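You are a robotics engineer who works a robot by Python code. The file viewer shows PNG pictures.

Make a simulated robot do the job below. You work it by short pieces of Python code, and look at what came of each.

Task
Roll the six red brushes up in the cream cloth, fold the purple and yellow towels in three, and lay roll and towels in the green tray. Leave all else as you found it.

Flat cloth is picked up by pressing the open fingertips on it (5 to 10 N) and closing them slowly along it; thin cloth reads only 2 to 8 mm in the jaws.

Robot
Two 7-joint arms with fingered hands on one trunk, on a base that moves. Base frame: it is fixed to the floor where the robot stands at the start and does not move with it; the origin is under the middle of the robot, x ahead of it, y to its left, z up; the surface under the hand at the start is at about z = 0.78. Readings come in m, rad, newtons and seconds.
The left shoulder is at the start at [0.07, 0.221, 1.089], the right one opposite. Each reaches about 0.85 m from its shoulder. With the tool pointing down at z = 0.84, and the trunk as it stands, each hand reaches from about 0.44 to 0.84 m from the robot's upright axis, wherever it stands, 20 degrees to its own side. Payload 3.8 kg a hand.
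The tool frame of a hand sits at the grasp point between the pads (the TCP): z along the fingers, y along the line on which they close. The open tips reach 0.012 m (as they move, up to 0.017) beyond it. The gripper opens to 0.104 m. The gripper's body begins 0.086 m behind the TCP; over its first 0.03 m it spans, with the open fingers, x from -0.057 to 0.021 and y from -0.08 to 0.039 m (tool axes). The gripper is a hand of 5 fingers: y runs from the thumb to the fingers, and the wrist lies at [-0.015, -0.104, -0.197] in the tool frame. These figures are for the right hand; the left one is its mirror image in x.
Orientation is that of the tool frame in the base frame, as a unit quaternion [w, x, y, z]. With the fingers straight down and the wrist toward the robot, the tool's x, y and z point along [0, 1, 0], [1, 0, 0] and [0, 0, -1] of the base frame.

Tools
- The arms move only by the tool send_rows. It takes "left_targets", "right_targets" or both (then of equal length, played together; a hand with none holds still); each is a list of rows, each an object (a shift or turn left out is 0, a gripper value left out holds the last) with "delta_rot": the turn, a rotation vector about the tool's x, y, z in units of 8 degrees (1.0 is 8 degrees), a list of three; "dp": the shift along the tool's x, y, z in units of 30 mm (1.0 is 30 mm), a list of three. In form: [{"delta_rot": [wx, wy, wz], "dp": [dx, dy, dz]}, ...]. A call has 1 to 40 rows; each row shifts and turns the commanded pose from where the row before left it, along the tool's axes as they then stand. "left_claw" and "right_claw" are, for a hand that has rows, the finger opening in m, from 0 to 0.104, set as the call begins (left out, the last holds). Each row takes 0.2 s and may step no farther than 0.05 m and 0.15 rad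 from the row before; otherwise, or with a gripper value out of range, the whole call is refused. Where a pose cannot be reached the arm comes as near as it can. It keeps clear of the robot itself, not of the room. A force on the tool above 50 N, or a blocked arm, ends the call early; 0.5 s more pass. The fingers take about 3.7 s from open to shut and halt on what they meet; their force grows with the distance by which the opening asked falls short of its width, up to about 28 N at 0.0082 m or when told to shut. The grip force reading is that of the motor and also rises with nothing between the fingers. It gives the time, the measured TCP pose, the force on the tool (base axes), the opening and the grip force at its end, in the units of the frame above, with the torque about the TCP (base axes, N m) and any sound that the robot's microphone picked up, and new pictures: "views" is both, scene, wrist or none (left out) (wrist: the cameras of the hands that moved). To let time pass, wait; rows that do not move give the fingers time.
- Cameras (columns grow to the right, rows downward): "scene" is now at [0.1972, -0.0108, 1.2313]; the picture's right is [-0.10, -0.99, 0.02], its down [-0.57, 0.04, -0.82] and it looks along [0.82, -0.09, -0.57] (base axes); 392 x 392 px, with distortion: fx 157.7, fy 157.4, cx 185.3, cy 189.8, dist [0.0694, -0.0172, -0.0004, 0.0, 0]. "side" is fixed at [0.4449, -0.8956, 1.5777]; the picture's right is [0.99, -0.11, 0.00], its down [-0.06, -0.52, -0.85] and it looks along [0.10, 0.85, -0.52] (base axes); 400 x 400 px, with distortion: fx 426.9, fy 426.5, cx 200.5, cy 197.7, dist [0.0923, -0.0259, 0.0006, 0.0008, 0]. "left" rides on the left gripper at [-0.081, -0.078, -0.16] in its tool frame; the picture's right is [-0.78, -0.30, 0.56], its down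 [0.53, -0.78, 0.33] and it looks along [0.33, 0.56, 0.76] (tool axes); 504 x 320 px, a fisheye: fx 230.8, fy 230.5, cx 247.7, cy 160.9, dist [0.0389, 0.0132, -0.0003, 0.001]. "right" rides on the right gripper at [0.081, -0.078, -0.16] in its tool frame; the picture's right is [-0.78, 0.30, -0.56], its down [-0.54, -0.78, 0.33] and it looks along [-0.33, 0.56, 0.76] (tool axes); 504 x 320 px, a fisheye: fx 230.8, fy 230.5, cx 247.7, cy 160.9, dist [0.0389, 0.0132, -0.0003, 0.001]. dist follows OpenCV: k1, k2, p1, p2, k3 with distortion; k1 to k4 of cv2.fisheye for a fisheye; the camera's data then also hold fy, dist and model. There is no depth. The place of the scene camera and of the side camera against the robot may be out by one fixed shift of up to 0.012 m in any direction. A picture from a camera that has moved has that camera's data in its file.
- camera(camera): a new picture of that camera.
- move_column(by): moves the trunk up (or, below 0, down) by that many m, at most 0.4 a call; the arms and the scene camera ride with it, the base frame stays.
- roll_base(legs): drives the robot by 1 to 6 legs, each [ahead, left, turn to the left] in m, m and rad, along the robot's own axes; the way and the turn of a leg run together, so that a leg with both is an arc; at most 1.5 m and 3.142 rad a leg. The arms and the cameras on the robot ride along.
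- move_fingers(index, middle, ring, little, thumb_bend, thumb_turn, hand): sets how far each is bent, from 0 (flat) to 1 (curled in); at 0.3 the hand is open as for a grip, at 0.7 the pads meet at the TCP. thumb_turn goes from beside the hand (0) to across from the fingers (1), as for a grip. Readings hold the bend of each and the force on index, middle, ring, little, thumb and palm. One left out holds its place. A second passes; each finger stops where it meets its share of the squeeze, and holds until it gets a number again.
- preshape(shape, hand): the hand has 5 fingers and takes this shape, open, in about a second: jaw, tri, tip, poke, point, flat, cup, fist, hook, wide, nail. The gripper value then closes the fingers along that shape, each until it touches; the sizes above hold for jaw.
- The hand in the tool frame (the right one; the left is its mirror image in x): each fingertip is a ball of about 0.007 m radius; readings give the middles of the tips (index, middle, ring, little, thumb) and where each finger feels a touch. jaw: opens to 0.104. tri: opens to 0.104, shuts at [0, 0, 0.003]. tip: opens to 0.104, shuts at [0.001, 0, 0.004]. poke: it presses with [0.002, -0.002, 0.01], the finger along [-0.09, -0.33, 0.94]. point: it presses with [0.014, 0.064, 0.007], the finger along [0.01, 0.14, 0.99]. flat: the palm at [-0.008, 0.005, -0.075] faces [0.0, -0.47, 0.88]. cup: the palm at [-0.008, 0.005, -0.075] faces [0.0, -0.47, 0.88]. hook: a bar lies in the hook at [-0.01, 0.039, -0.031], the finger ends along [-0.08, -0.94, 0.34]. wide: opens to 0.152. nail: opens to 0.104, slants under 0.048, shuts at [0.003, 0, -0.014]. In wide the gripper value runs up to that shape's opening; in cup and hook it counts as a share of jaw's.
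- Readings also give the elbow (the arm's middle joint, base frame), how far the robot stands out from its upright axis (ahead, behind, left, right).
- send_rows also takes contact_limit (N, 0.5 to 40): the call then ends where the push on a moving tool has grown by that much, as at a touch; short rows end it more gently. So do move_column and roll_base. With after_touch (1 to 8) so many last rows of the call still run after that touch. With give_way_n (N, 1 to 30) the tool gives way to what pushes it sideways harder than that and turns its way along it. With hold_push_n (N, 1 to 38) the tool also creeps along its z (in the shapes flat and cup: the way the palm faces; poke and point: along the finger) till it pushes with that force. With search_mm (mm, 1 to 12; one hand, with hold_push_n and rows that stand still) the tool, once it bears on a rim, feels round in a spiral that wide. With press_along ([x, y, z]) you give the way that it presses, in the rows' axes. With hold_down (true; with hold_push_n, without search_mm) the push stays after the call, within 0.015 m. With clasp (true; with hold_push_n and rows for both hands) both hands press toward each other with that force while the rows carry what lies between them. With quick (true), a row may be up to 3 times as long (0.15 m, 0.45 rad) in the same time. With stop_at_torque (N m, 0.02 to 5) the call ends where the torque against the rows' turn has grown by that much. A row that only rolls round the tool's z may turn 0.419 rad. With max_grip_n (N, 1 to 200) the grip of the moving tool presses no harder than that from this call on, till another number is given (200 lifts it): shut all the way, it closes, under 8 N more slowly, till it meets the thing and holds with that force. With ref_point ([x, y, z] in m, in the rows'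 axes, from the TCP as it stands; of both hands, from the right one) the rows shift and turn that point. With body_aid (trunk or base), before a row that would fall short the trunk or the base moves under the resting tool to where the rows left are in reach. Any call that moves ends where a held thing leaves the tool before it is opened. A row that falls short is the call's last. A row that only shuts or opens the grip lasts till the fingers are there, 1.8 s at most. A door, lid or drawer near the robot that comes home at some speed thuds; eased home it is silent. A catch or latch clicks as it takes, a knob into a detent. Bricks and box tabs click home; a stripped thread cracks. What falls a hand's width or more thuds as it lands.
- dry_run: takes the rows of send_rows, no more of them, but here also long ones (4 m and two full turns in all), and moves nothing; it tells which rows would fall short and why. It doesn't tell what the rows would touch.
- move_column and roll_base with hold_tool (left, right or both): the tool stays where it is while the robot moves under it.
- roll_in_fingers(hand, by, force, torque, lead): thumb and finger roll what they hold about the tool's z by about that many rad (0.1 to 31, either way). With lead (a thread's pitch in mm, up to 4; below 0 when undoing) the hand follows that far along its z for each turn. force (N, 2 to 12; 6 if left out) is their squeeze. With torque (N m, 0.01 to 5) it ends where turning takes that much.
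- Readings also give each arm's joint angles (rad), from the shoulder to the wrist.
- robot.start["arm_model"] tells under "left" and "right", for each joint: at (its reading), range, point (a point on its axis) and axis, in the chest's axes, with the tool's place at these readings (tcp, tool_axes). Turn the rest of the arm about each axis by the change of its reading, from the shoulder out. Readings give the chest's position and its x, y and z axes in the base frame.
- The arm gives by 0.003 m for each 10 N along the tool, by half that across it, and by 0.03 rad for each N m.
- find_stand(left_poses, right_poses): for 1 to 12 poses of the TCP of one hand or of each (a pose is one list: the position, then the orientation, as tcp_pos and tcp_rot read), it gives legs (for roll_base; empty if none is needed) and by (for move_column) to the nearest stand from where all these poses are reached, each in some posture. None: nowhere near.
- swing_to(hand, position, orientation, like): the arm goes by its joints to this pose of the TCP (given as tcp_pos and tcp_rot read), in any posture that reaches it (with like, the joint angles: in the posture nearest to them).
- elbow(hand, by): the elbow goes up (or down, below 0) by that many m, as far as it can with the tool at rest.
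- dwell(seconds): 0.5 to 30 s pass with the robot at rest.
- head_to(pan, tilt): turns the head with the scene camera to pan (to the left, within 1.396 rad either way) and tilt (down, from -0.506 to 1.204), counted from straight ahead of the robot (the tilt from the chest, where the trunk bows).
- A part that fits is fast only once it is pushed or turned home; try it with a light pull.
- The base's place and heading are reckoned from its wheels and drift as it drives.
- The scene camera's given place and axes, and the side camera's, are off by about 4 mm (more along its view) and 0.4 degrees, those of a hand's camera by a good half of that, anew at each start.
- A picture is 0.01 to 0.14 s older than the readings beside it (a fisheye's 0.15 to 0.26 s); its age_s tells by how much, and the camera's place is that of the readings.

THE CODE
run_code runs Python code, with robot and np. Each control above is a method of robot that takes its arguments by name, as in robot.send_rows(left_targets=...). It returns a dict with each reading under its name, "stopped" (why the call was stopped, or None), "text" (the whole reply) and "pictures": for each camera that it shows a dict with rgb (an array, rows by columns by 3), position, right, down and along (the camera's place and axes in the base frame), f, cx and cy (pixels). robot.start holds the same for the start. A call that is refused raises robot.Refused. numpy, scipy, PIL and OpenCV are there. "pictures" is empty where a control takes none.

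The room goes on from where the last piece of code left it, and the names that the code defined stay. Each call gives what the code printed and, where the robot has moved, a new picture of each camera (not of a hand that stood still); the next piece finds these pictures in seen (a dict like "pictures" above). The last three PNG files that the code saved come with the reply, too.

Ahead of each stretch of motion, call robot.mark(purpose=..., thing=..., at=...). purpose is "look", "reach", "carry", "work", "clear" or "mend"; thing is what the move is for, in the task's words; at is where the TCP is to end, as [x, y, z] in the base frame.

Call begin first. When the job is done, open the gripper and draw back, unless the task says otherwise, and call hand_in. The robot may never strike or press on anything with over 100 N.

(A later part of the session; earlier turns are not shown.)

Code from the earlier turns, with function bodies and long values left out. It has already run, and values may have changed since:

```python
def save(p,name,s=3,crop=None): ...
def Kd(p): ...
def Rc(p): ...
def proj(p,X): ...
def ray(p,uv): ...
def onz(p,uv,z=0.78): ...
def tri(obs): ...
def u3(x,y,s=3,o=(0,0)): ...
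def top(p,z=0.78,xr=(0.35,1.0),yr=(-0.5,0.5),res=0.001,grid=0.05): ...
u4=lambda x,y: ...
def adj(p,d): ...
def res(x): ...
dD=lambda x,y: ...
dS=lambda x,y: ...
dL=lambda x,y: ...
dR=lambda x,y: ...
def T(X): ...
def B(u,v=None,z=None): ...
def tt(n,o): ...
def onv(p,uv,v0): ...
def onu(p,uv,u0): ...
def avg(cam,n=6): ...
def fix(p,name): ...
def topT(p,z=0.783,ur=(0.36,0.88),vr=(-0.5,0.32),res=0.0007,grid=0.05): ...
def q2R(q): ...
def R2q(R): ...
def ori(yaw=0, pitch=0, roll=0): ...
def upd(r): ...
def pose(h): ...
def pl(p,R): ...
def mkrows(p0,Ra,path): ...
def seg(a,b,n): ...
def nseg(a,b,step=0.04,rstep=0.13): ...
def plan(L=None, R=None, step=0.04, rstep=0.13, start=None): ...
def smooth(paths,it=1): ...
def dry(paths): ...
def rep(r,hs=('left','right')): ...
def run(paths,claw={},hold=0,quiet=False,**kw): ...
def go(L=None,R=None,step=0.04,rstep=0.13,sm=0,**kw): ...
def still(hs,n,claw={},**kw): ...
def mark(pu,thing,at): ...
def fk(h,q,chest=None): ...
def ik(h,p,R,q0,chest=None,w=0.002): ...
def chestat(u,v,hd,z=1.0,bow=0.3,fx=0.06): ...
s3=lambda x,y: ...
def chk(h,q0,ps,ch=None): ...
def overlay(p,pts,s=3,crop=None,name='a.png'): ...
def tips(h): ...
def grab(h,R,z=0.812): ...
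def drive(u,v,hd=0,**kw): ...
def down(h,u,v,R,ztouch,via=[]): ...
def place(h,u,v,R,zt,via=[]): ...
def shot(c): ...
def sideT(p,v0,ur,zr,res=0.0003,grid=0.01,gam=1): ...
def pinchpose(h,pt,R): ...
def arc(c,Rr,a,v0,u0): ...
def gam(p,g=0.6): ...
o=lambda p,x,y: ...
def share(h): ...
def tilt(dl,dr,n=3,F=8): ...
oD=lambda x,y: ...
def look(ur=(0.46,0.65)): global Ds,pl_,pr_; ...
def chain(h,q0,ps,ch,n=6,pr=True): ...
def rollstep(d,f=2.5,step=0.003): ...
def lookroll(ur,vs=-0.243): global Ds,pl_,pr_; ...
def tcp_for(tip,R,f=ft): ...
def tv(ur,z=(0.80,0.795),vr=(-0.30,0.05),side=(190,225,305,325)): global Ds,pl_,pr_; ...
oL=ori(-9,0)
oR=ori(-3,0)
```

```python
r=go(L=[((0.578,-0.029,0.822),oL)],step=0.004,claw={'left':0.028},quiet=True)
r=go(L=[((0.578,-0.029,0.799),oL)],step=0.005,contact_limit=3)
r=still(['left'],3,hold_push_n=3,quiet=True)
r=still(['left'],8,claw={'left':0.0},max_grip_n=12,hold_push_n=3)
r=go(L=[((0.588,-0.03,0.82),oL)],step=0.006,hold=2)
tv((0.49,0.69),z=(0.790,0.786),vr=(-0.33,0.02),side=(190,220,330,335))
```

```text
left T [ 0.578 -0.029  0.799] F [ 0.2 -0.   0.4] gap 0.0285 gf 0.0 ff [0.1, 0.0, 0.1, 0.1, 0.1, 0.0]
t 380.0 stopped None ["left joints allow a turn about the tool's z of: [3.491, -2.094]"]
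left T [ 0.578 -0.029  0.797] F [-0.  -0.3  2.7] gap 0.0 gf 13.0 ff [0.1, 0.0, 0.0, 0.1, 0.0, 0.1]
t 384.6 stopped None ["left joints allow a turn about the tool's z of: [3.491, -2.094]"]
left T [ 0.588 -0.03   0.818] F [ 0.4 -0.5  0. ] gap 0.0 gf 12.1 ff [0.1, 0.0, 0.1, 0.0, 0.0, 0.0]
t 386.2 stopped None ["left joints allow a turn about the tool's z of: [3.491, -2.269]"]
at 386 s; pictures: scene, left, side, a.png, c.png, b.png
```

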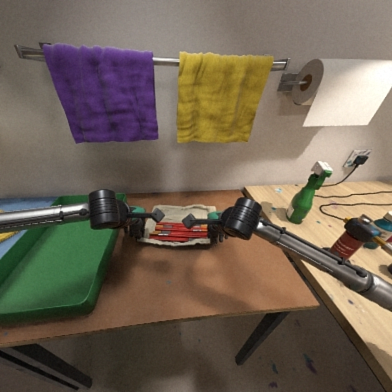

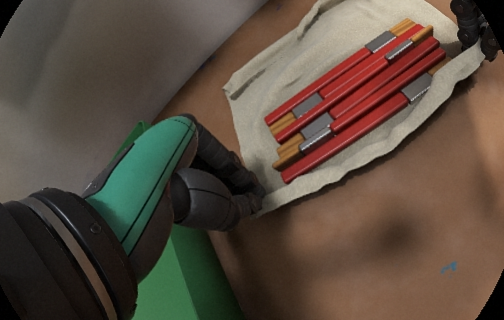

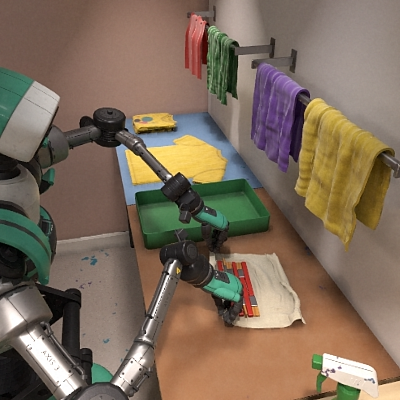

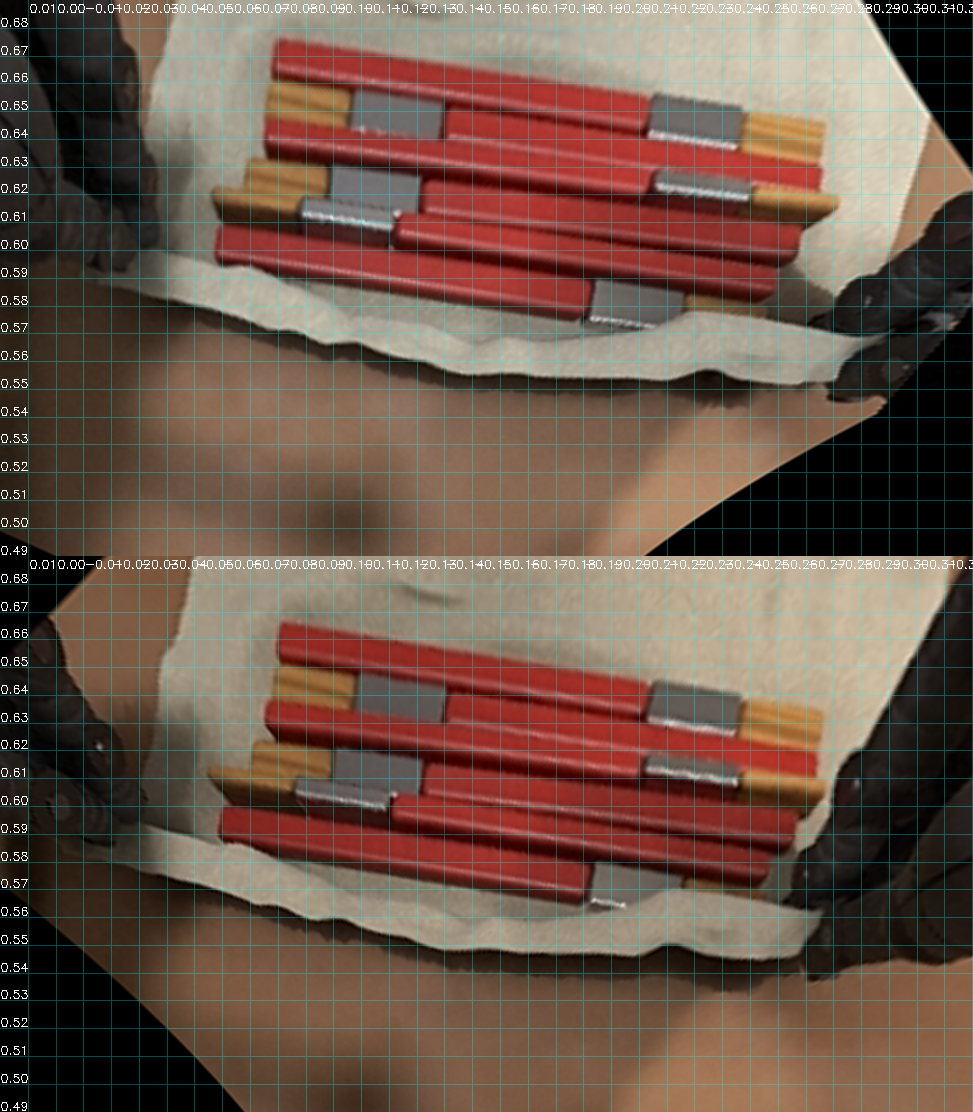

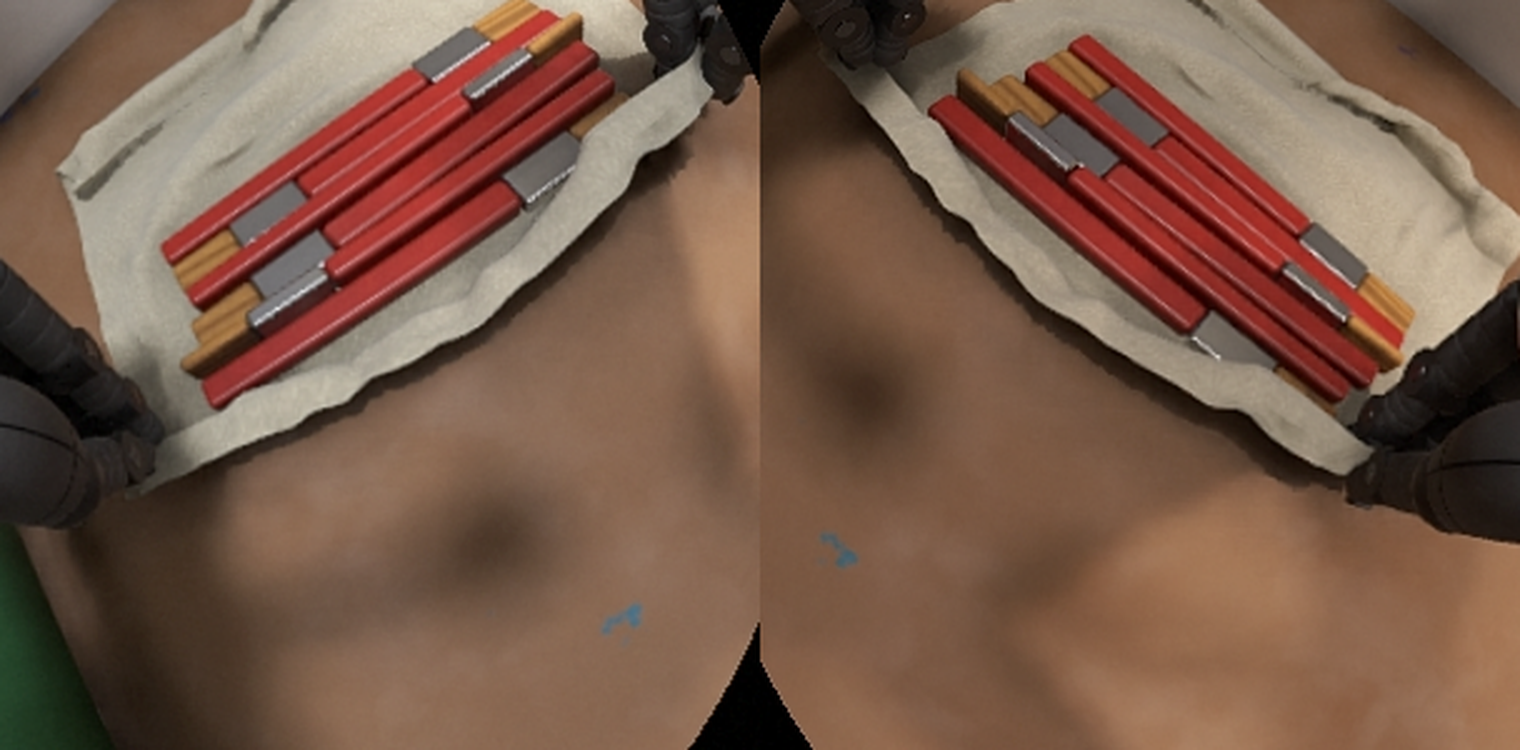

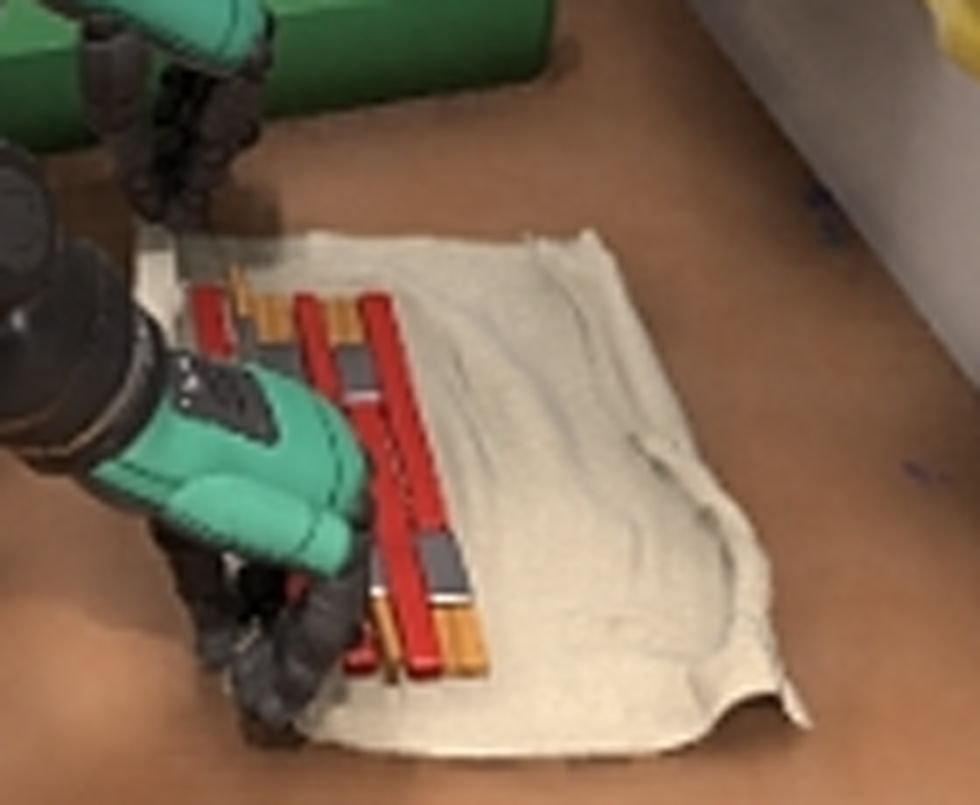

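```python
oL=ori(-14,-5);oR=ori(-2,-5)
r=go(L=[((0.597,-0.029,0.835),oL),((0.615,-0.031,0.852),oL)],R=[((0.557,-0.264,0.832),oR),((0.578,-0.268,0.849),oR)],step=0.005,hold=2)
tv((0.52,0.72),z=(0.795,0.791),vr=(-0.33,0.02),side=(190,220,330,335))
```

```text
left T [ 0.614 -0.03   0.852] F [-0.1 -0.7  0. ] gap 0.0 gf 12.1 ff [0.1, 0.0, 0.0, 0.0, 0.0, 0.1]
right T [ 0.579 -0.267  0.849] F [-0.1  0.  -0.2] gap 0.0 gf 12.0 ff [0.0, 0.0, 0.0, 0.0, 0.0, 0.0]
t 388.9 stopped None ["left joints allow a turn about the tool's z of: [2.094, -2.269]", "right joints allow a turn about the tool's z of: [2.269, -3.491]"]
at 389 s; pictures: scene, right, left, side, a.png, c.png, b.png
```

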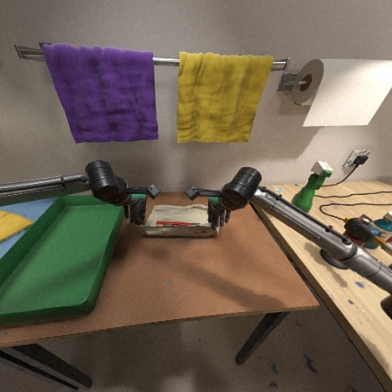

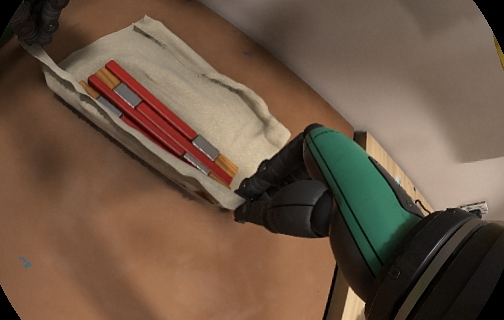

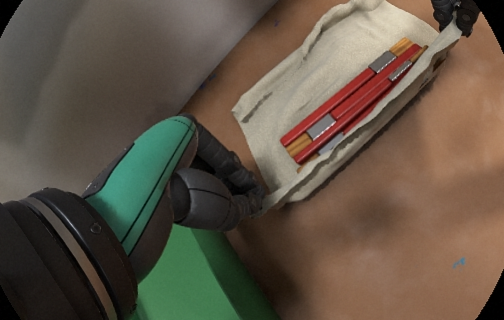

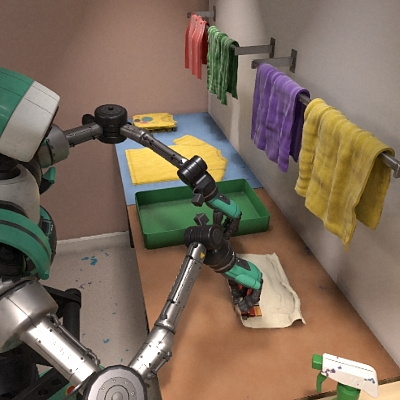

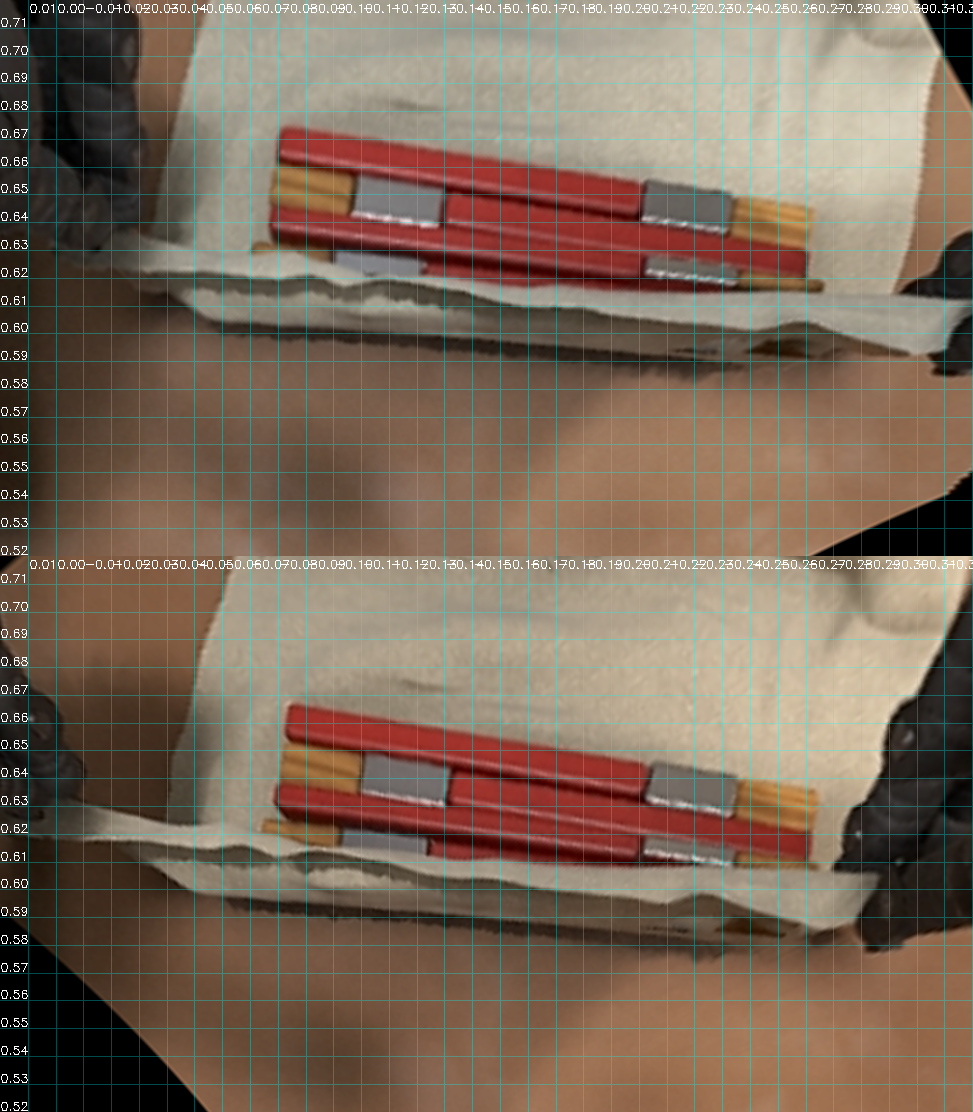

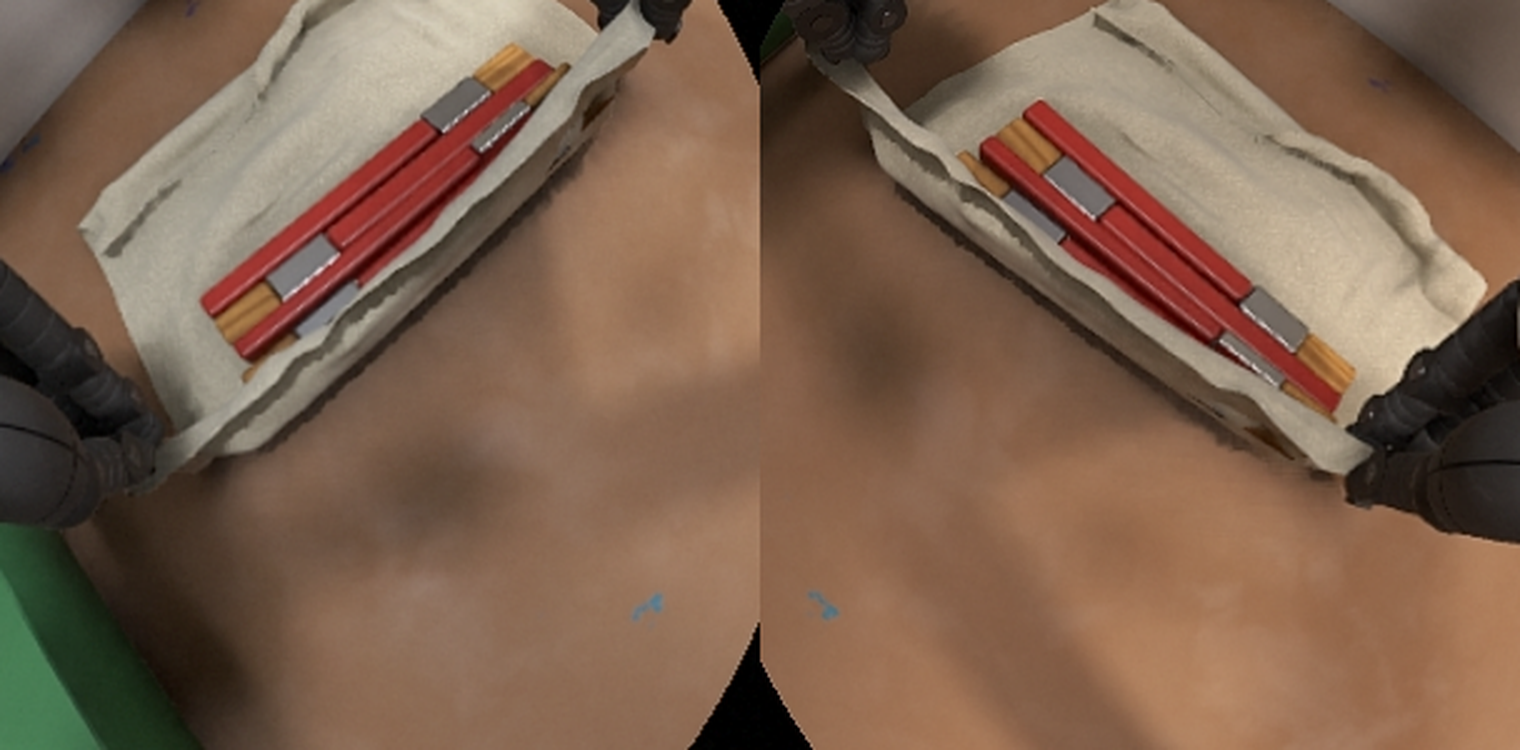

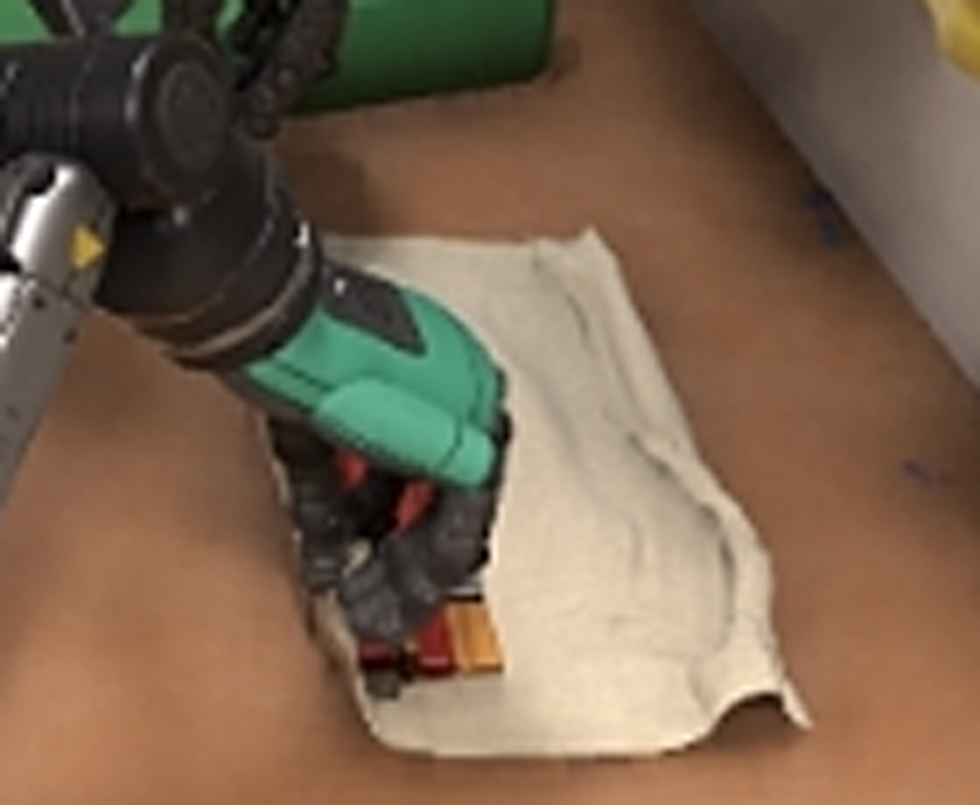

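```python
r=go(L=[((0.632,-0.033,0.863),oL),((0.655,-0.036,0.866),oL)],R=[((0.596,-0.270,0.855),oR),((0.618,-0.273,0.855),oR)],step=0.005,hold=2)
tv((0.54,0.74),z=(0.797,0.793),vr=(-0.33,0.02),side=(215,250,305,335))
```

```text
left T [ 0.655 -0.035  0.866] F [-0.2 -0.4  0. ] gap 0.0 gf 11.7 ff [0.1, 0.0, 0.0, 0.0, 0.0, 0.1]
right T [ 0.618 -0.273  0.855] F [-0.4  0.1 -0.1] gap 0.0 gf 12.1 ff [0.1, 0.0, 0.1, 0.0, 0.0, 0.0]
t 391.5 stopped None ["left joints allow a turn about the tool's z of: [1.745, -1.92]", "right joints allow a turn about the tool's z of: [2.269, -2.443]"]
at 392 s; pictures: scene, right, left, side, a.png, c.png, b.png
```

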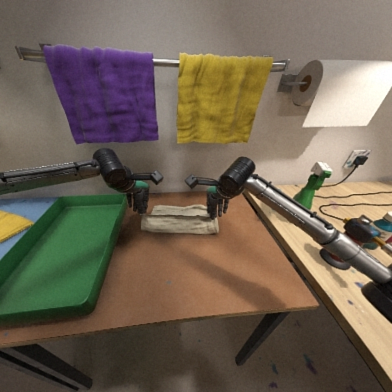

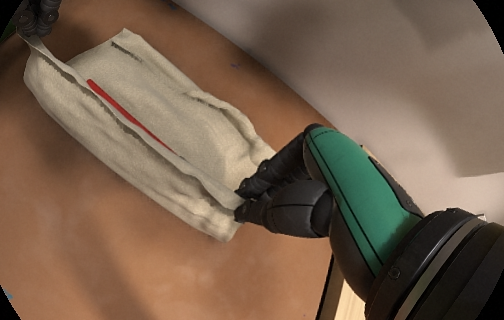

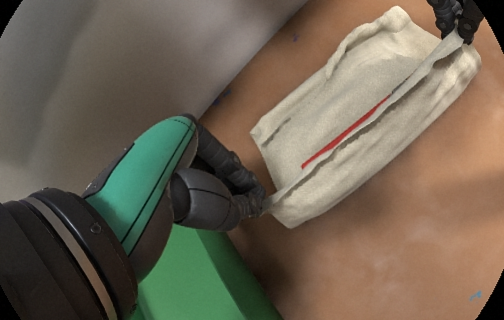

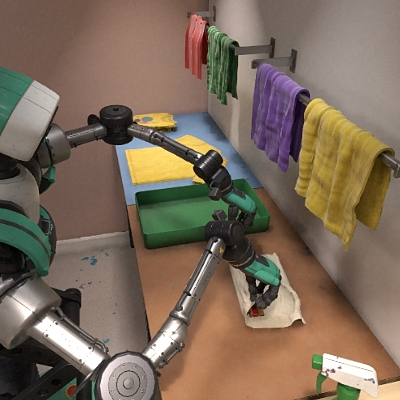

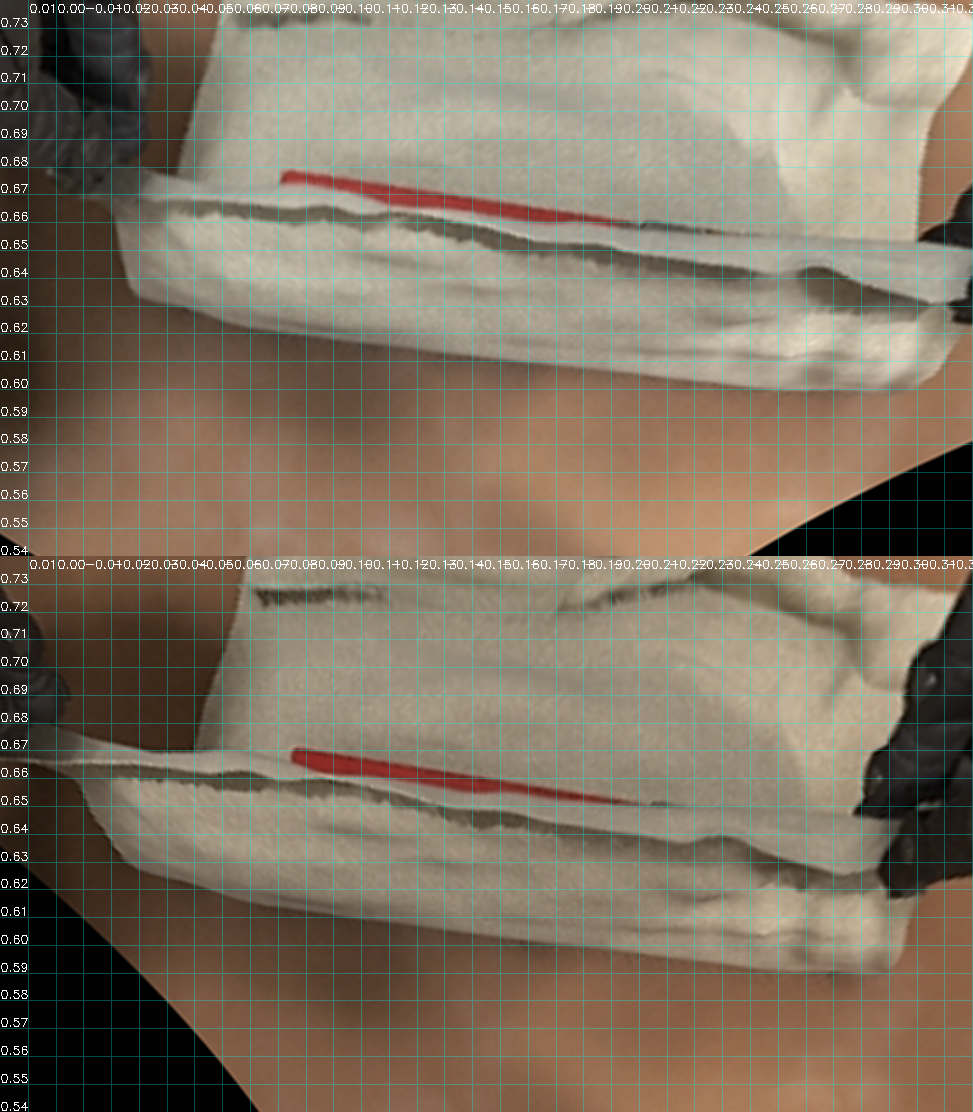

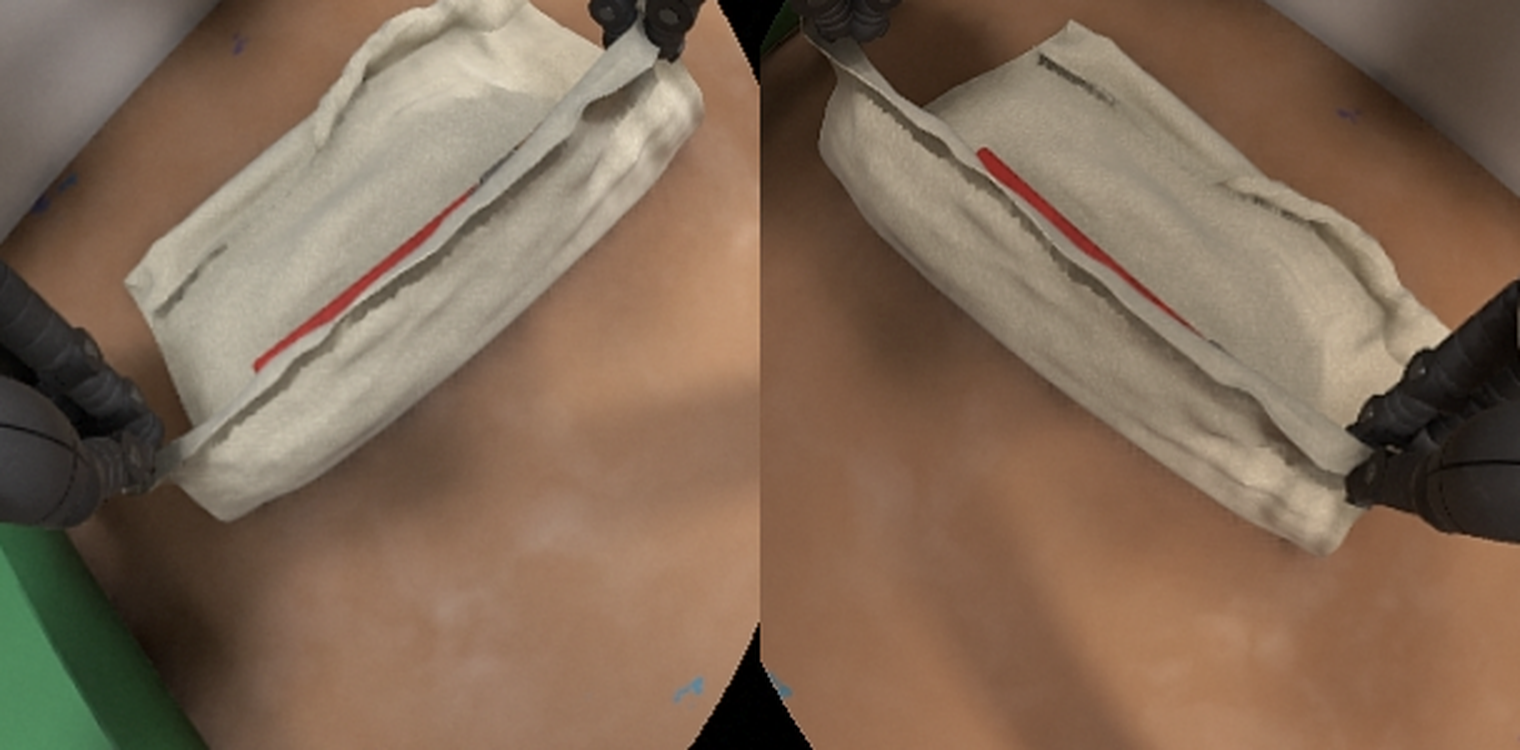

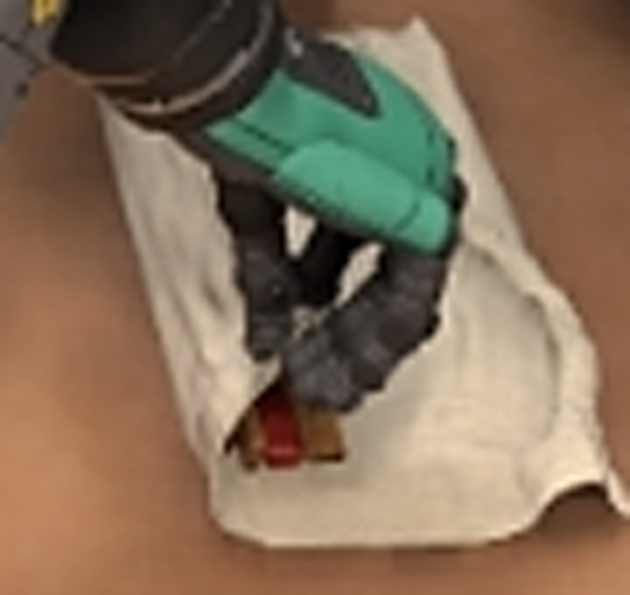

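```python
oL=ori(-16,-8);oR=ori(-3,-8)
r=go(L=[((0.678,-0.042,0.853),oL),((0.692,-0.048,0.83),oL),((0.691,-0.050,0.806),oL)],R=[((0.642,-0.279,0.843),oR),((0.659,-0.285,0.822),oR),((0.660,-0.287,0.802),oR)],step=0.006,sm=1,hold=2)
tv((0.58,0.78),z=(0.800,0.796),vr=(-0.33,0.02),side=(215,250,305,335))
```

```text
left T [ 0.691 -0.05   0.806] F [ 0.2 -0.4  0.2] gap 0.0 gf 11.9 ff [0.0, 0.0, 0.0, 0.1, 0.1, 0.0]
right T [ 0.661 -0.287  0.802] F [-0.5  0.4  0.5] gap 0.0 gf 12.1 ff [0.1, 0.0, 0.0, 0.1, 0.0, 0.0]
t 395.0 stopped None ["left joints allow a turn about the tool's z of: [1.047, -1.396]", "right joints allow a turn about the tool's z of: [1.745, -1.745]"]
at 395 s; pictures: scene, right, left, side, a.png, c.png, b.png
```

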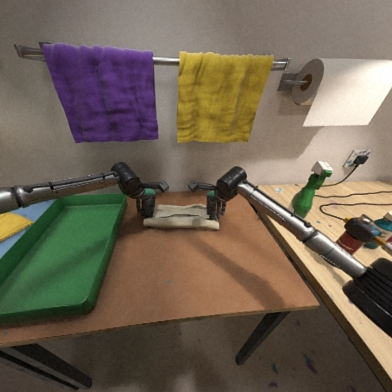

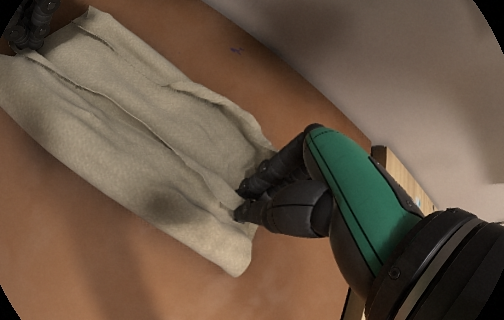

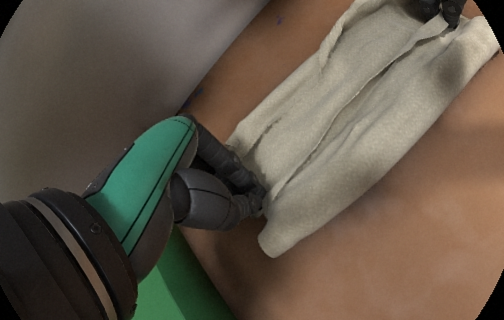

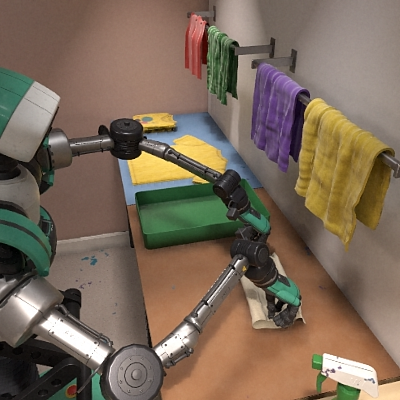

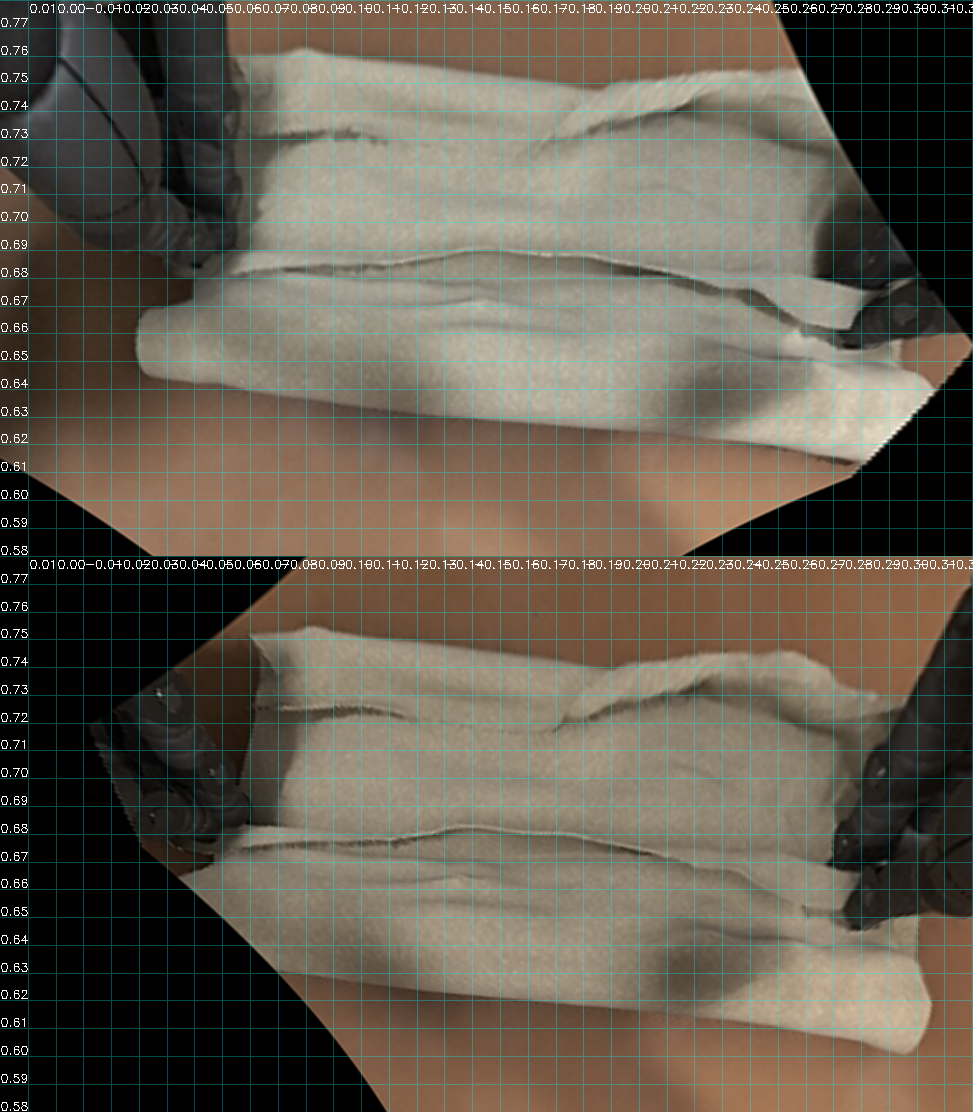

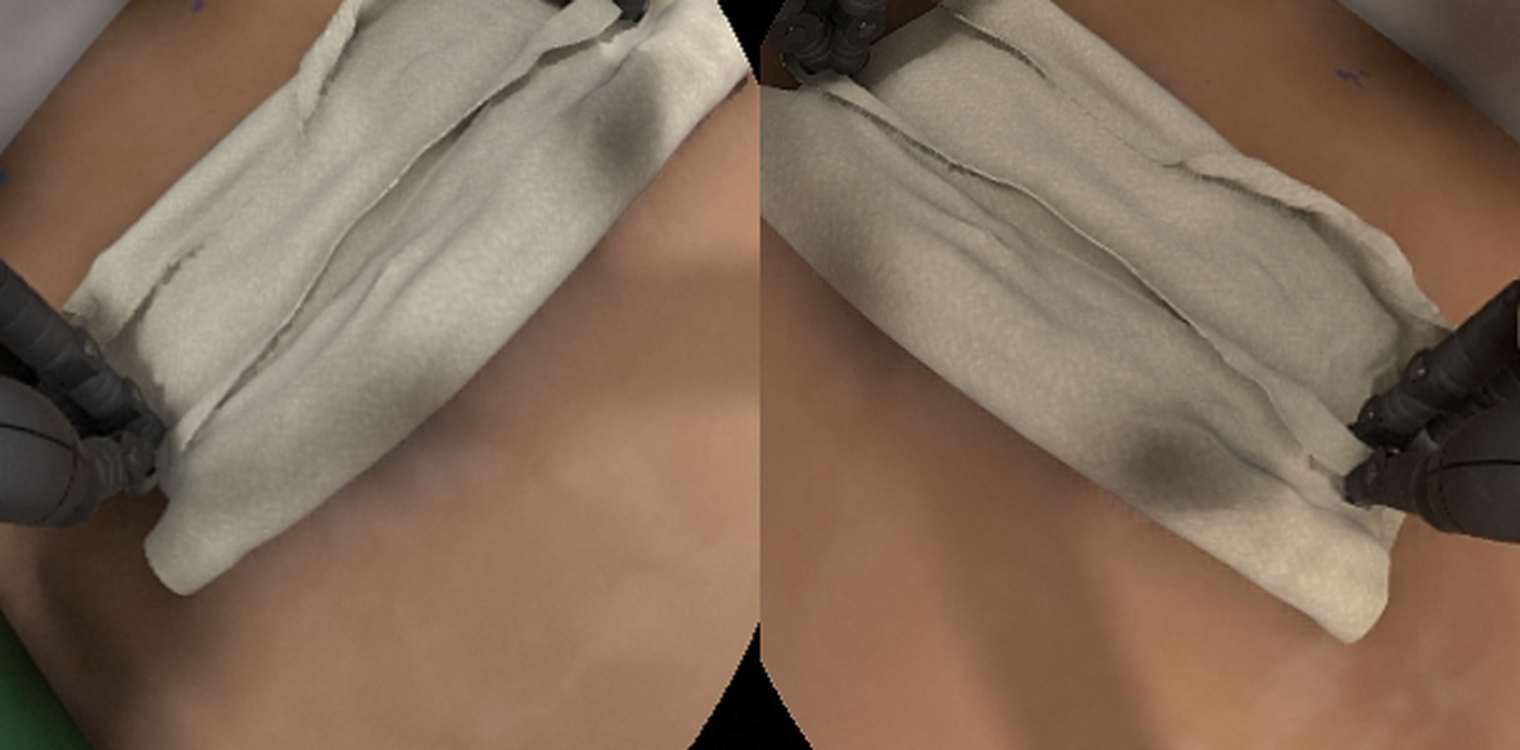

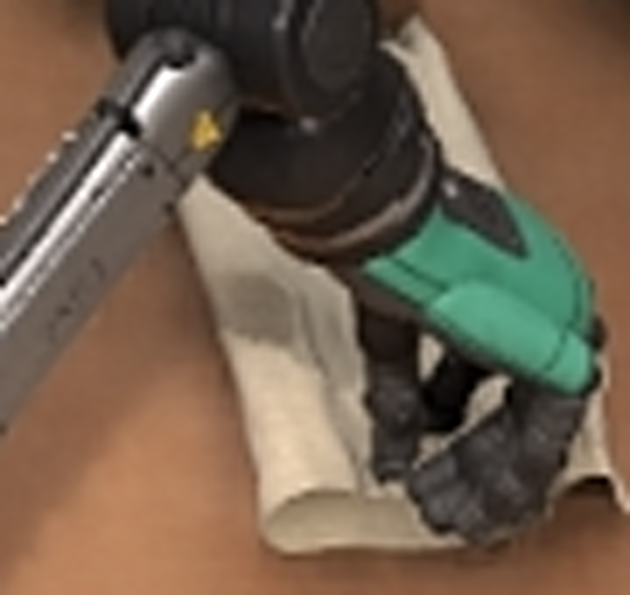

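```python
r=go(L=[((0.699,-0.052,0.805),oL)],R=[((0.668,-0.287,0.801),oR)],step=0.002,claw={'left':0.02,'right':0.02},hold=2,quiet=True)
mark('reach','cream cloth',(0.74,-0.09,0.80))
oL=ori(-18,0);oR=ori(10,0)
r=go(L=[((0.712,-0.054,0.812),ori(-16,-5),0.006),((0.725,-0.065,0.835),oL),((0.738,-0.088,0.84),oL)],R=[((0.681,-0.288,0.808),ori(-3,-5),0.006),((0.705,-0.275,0.831),ori(4,0)),((0.735,-0.245,0.836),oR)],step=0.012,claw={'left':0.032,'right':0.032},hold=1)
if r['stopped']: print('STOP')
tv((0.58,0.78),z=(0.795,0.791),vr=(-0.33,0.02),side=(215,250,315,335))
```

```text
left T [ 0.738 -0.088  0.84 ] F [ 0.3 -0.1  0.1] gap 0.0299 gf 0.1 ff [0.0, 0.1, 0.1, 0.1, 0.0, 0.1]
right T [ 0.735 -0.245  0.837] F [-0.3 -0.2  0.2] gap 0.0299 gf 0.1 ff [0.0, 0.0, 0.0, 0.1, 0.0, 0.0]
t 399.3 stopped None ["left joints allow a turn about the tool's z of: [0.873, -1.222]", "right joints allow a turn about the tool's z of: [1.396, -1.047]"]
at 399 s; pictures: scene, right, left, side, a.png, c.png, b.png
```

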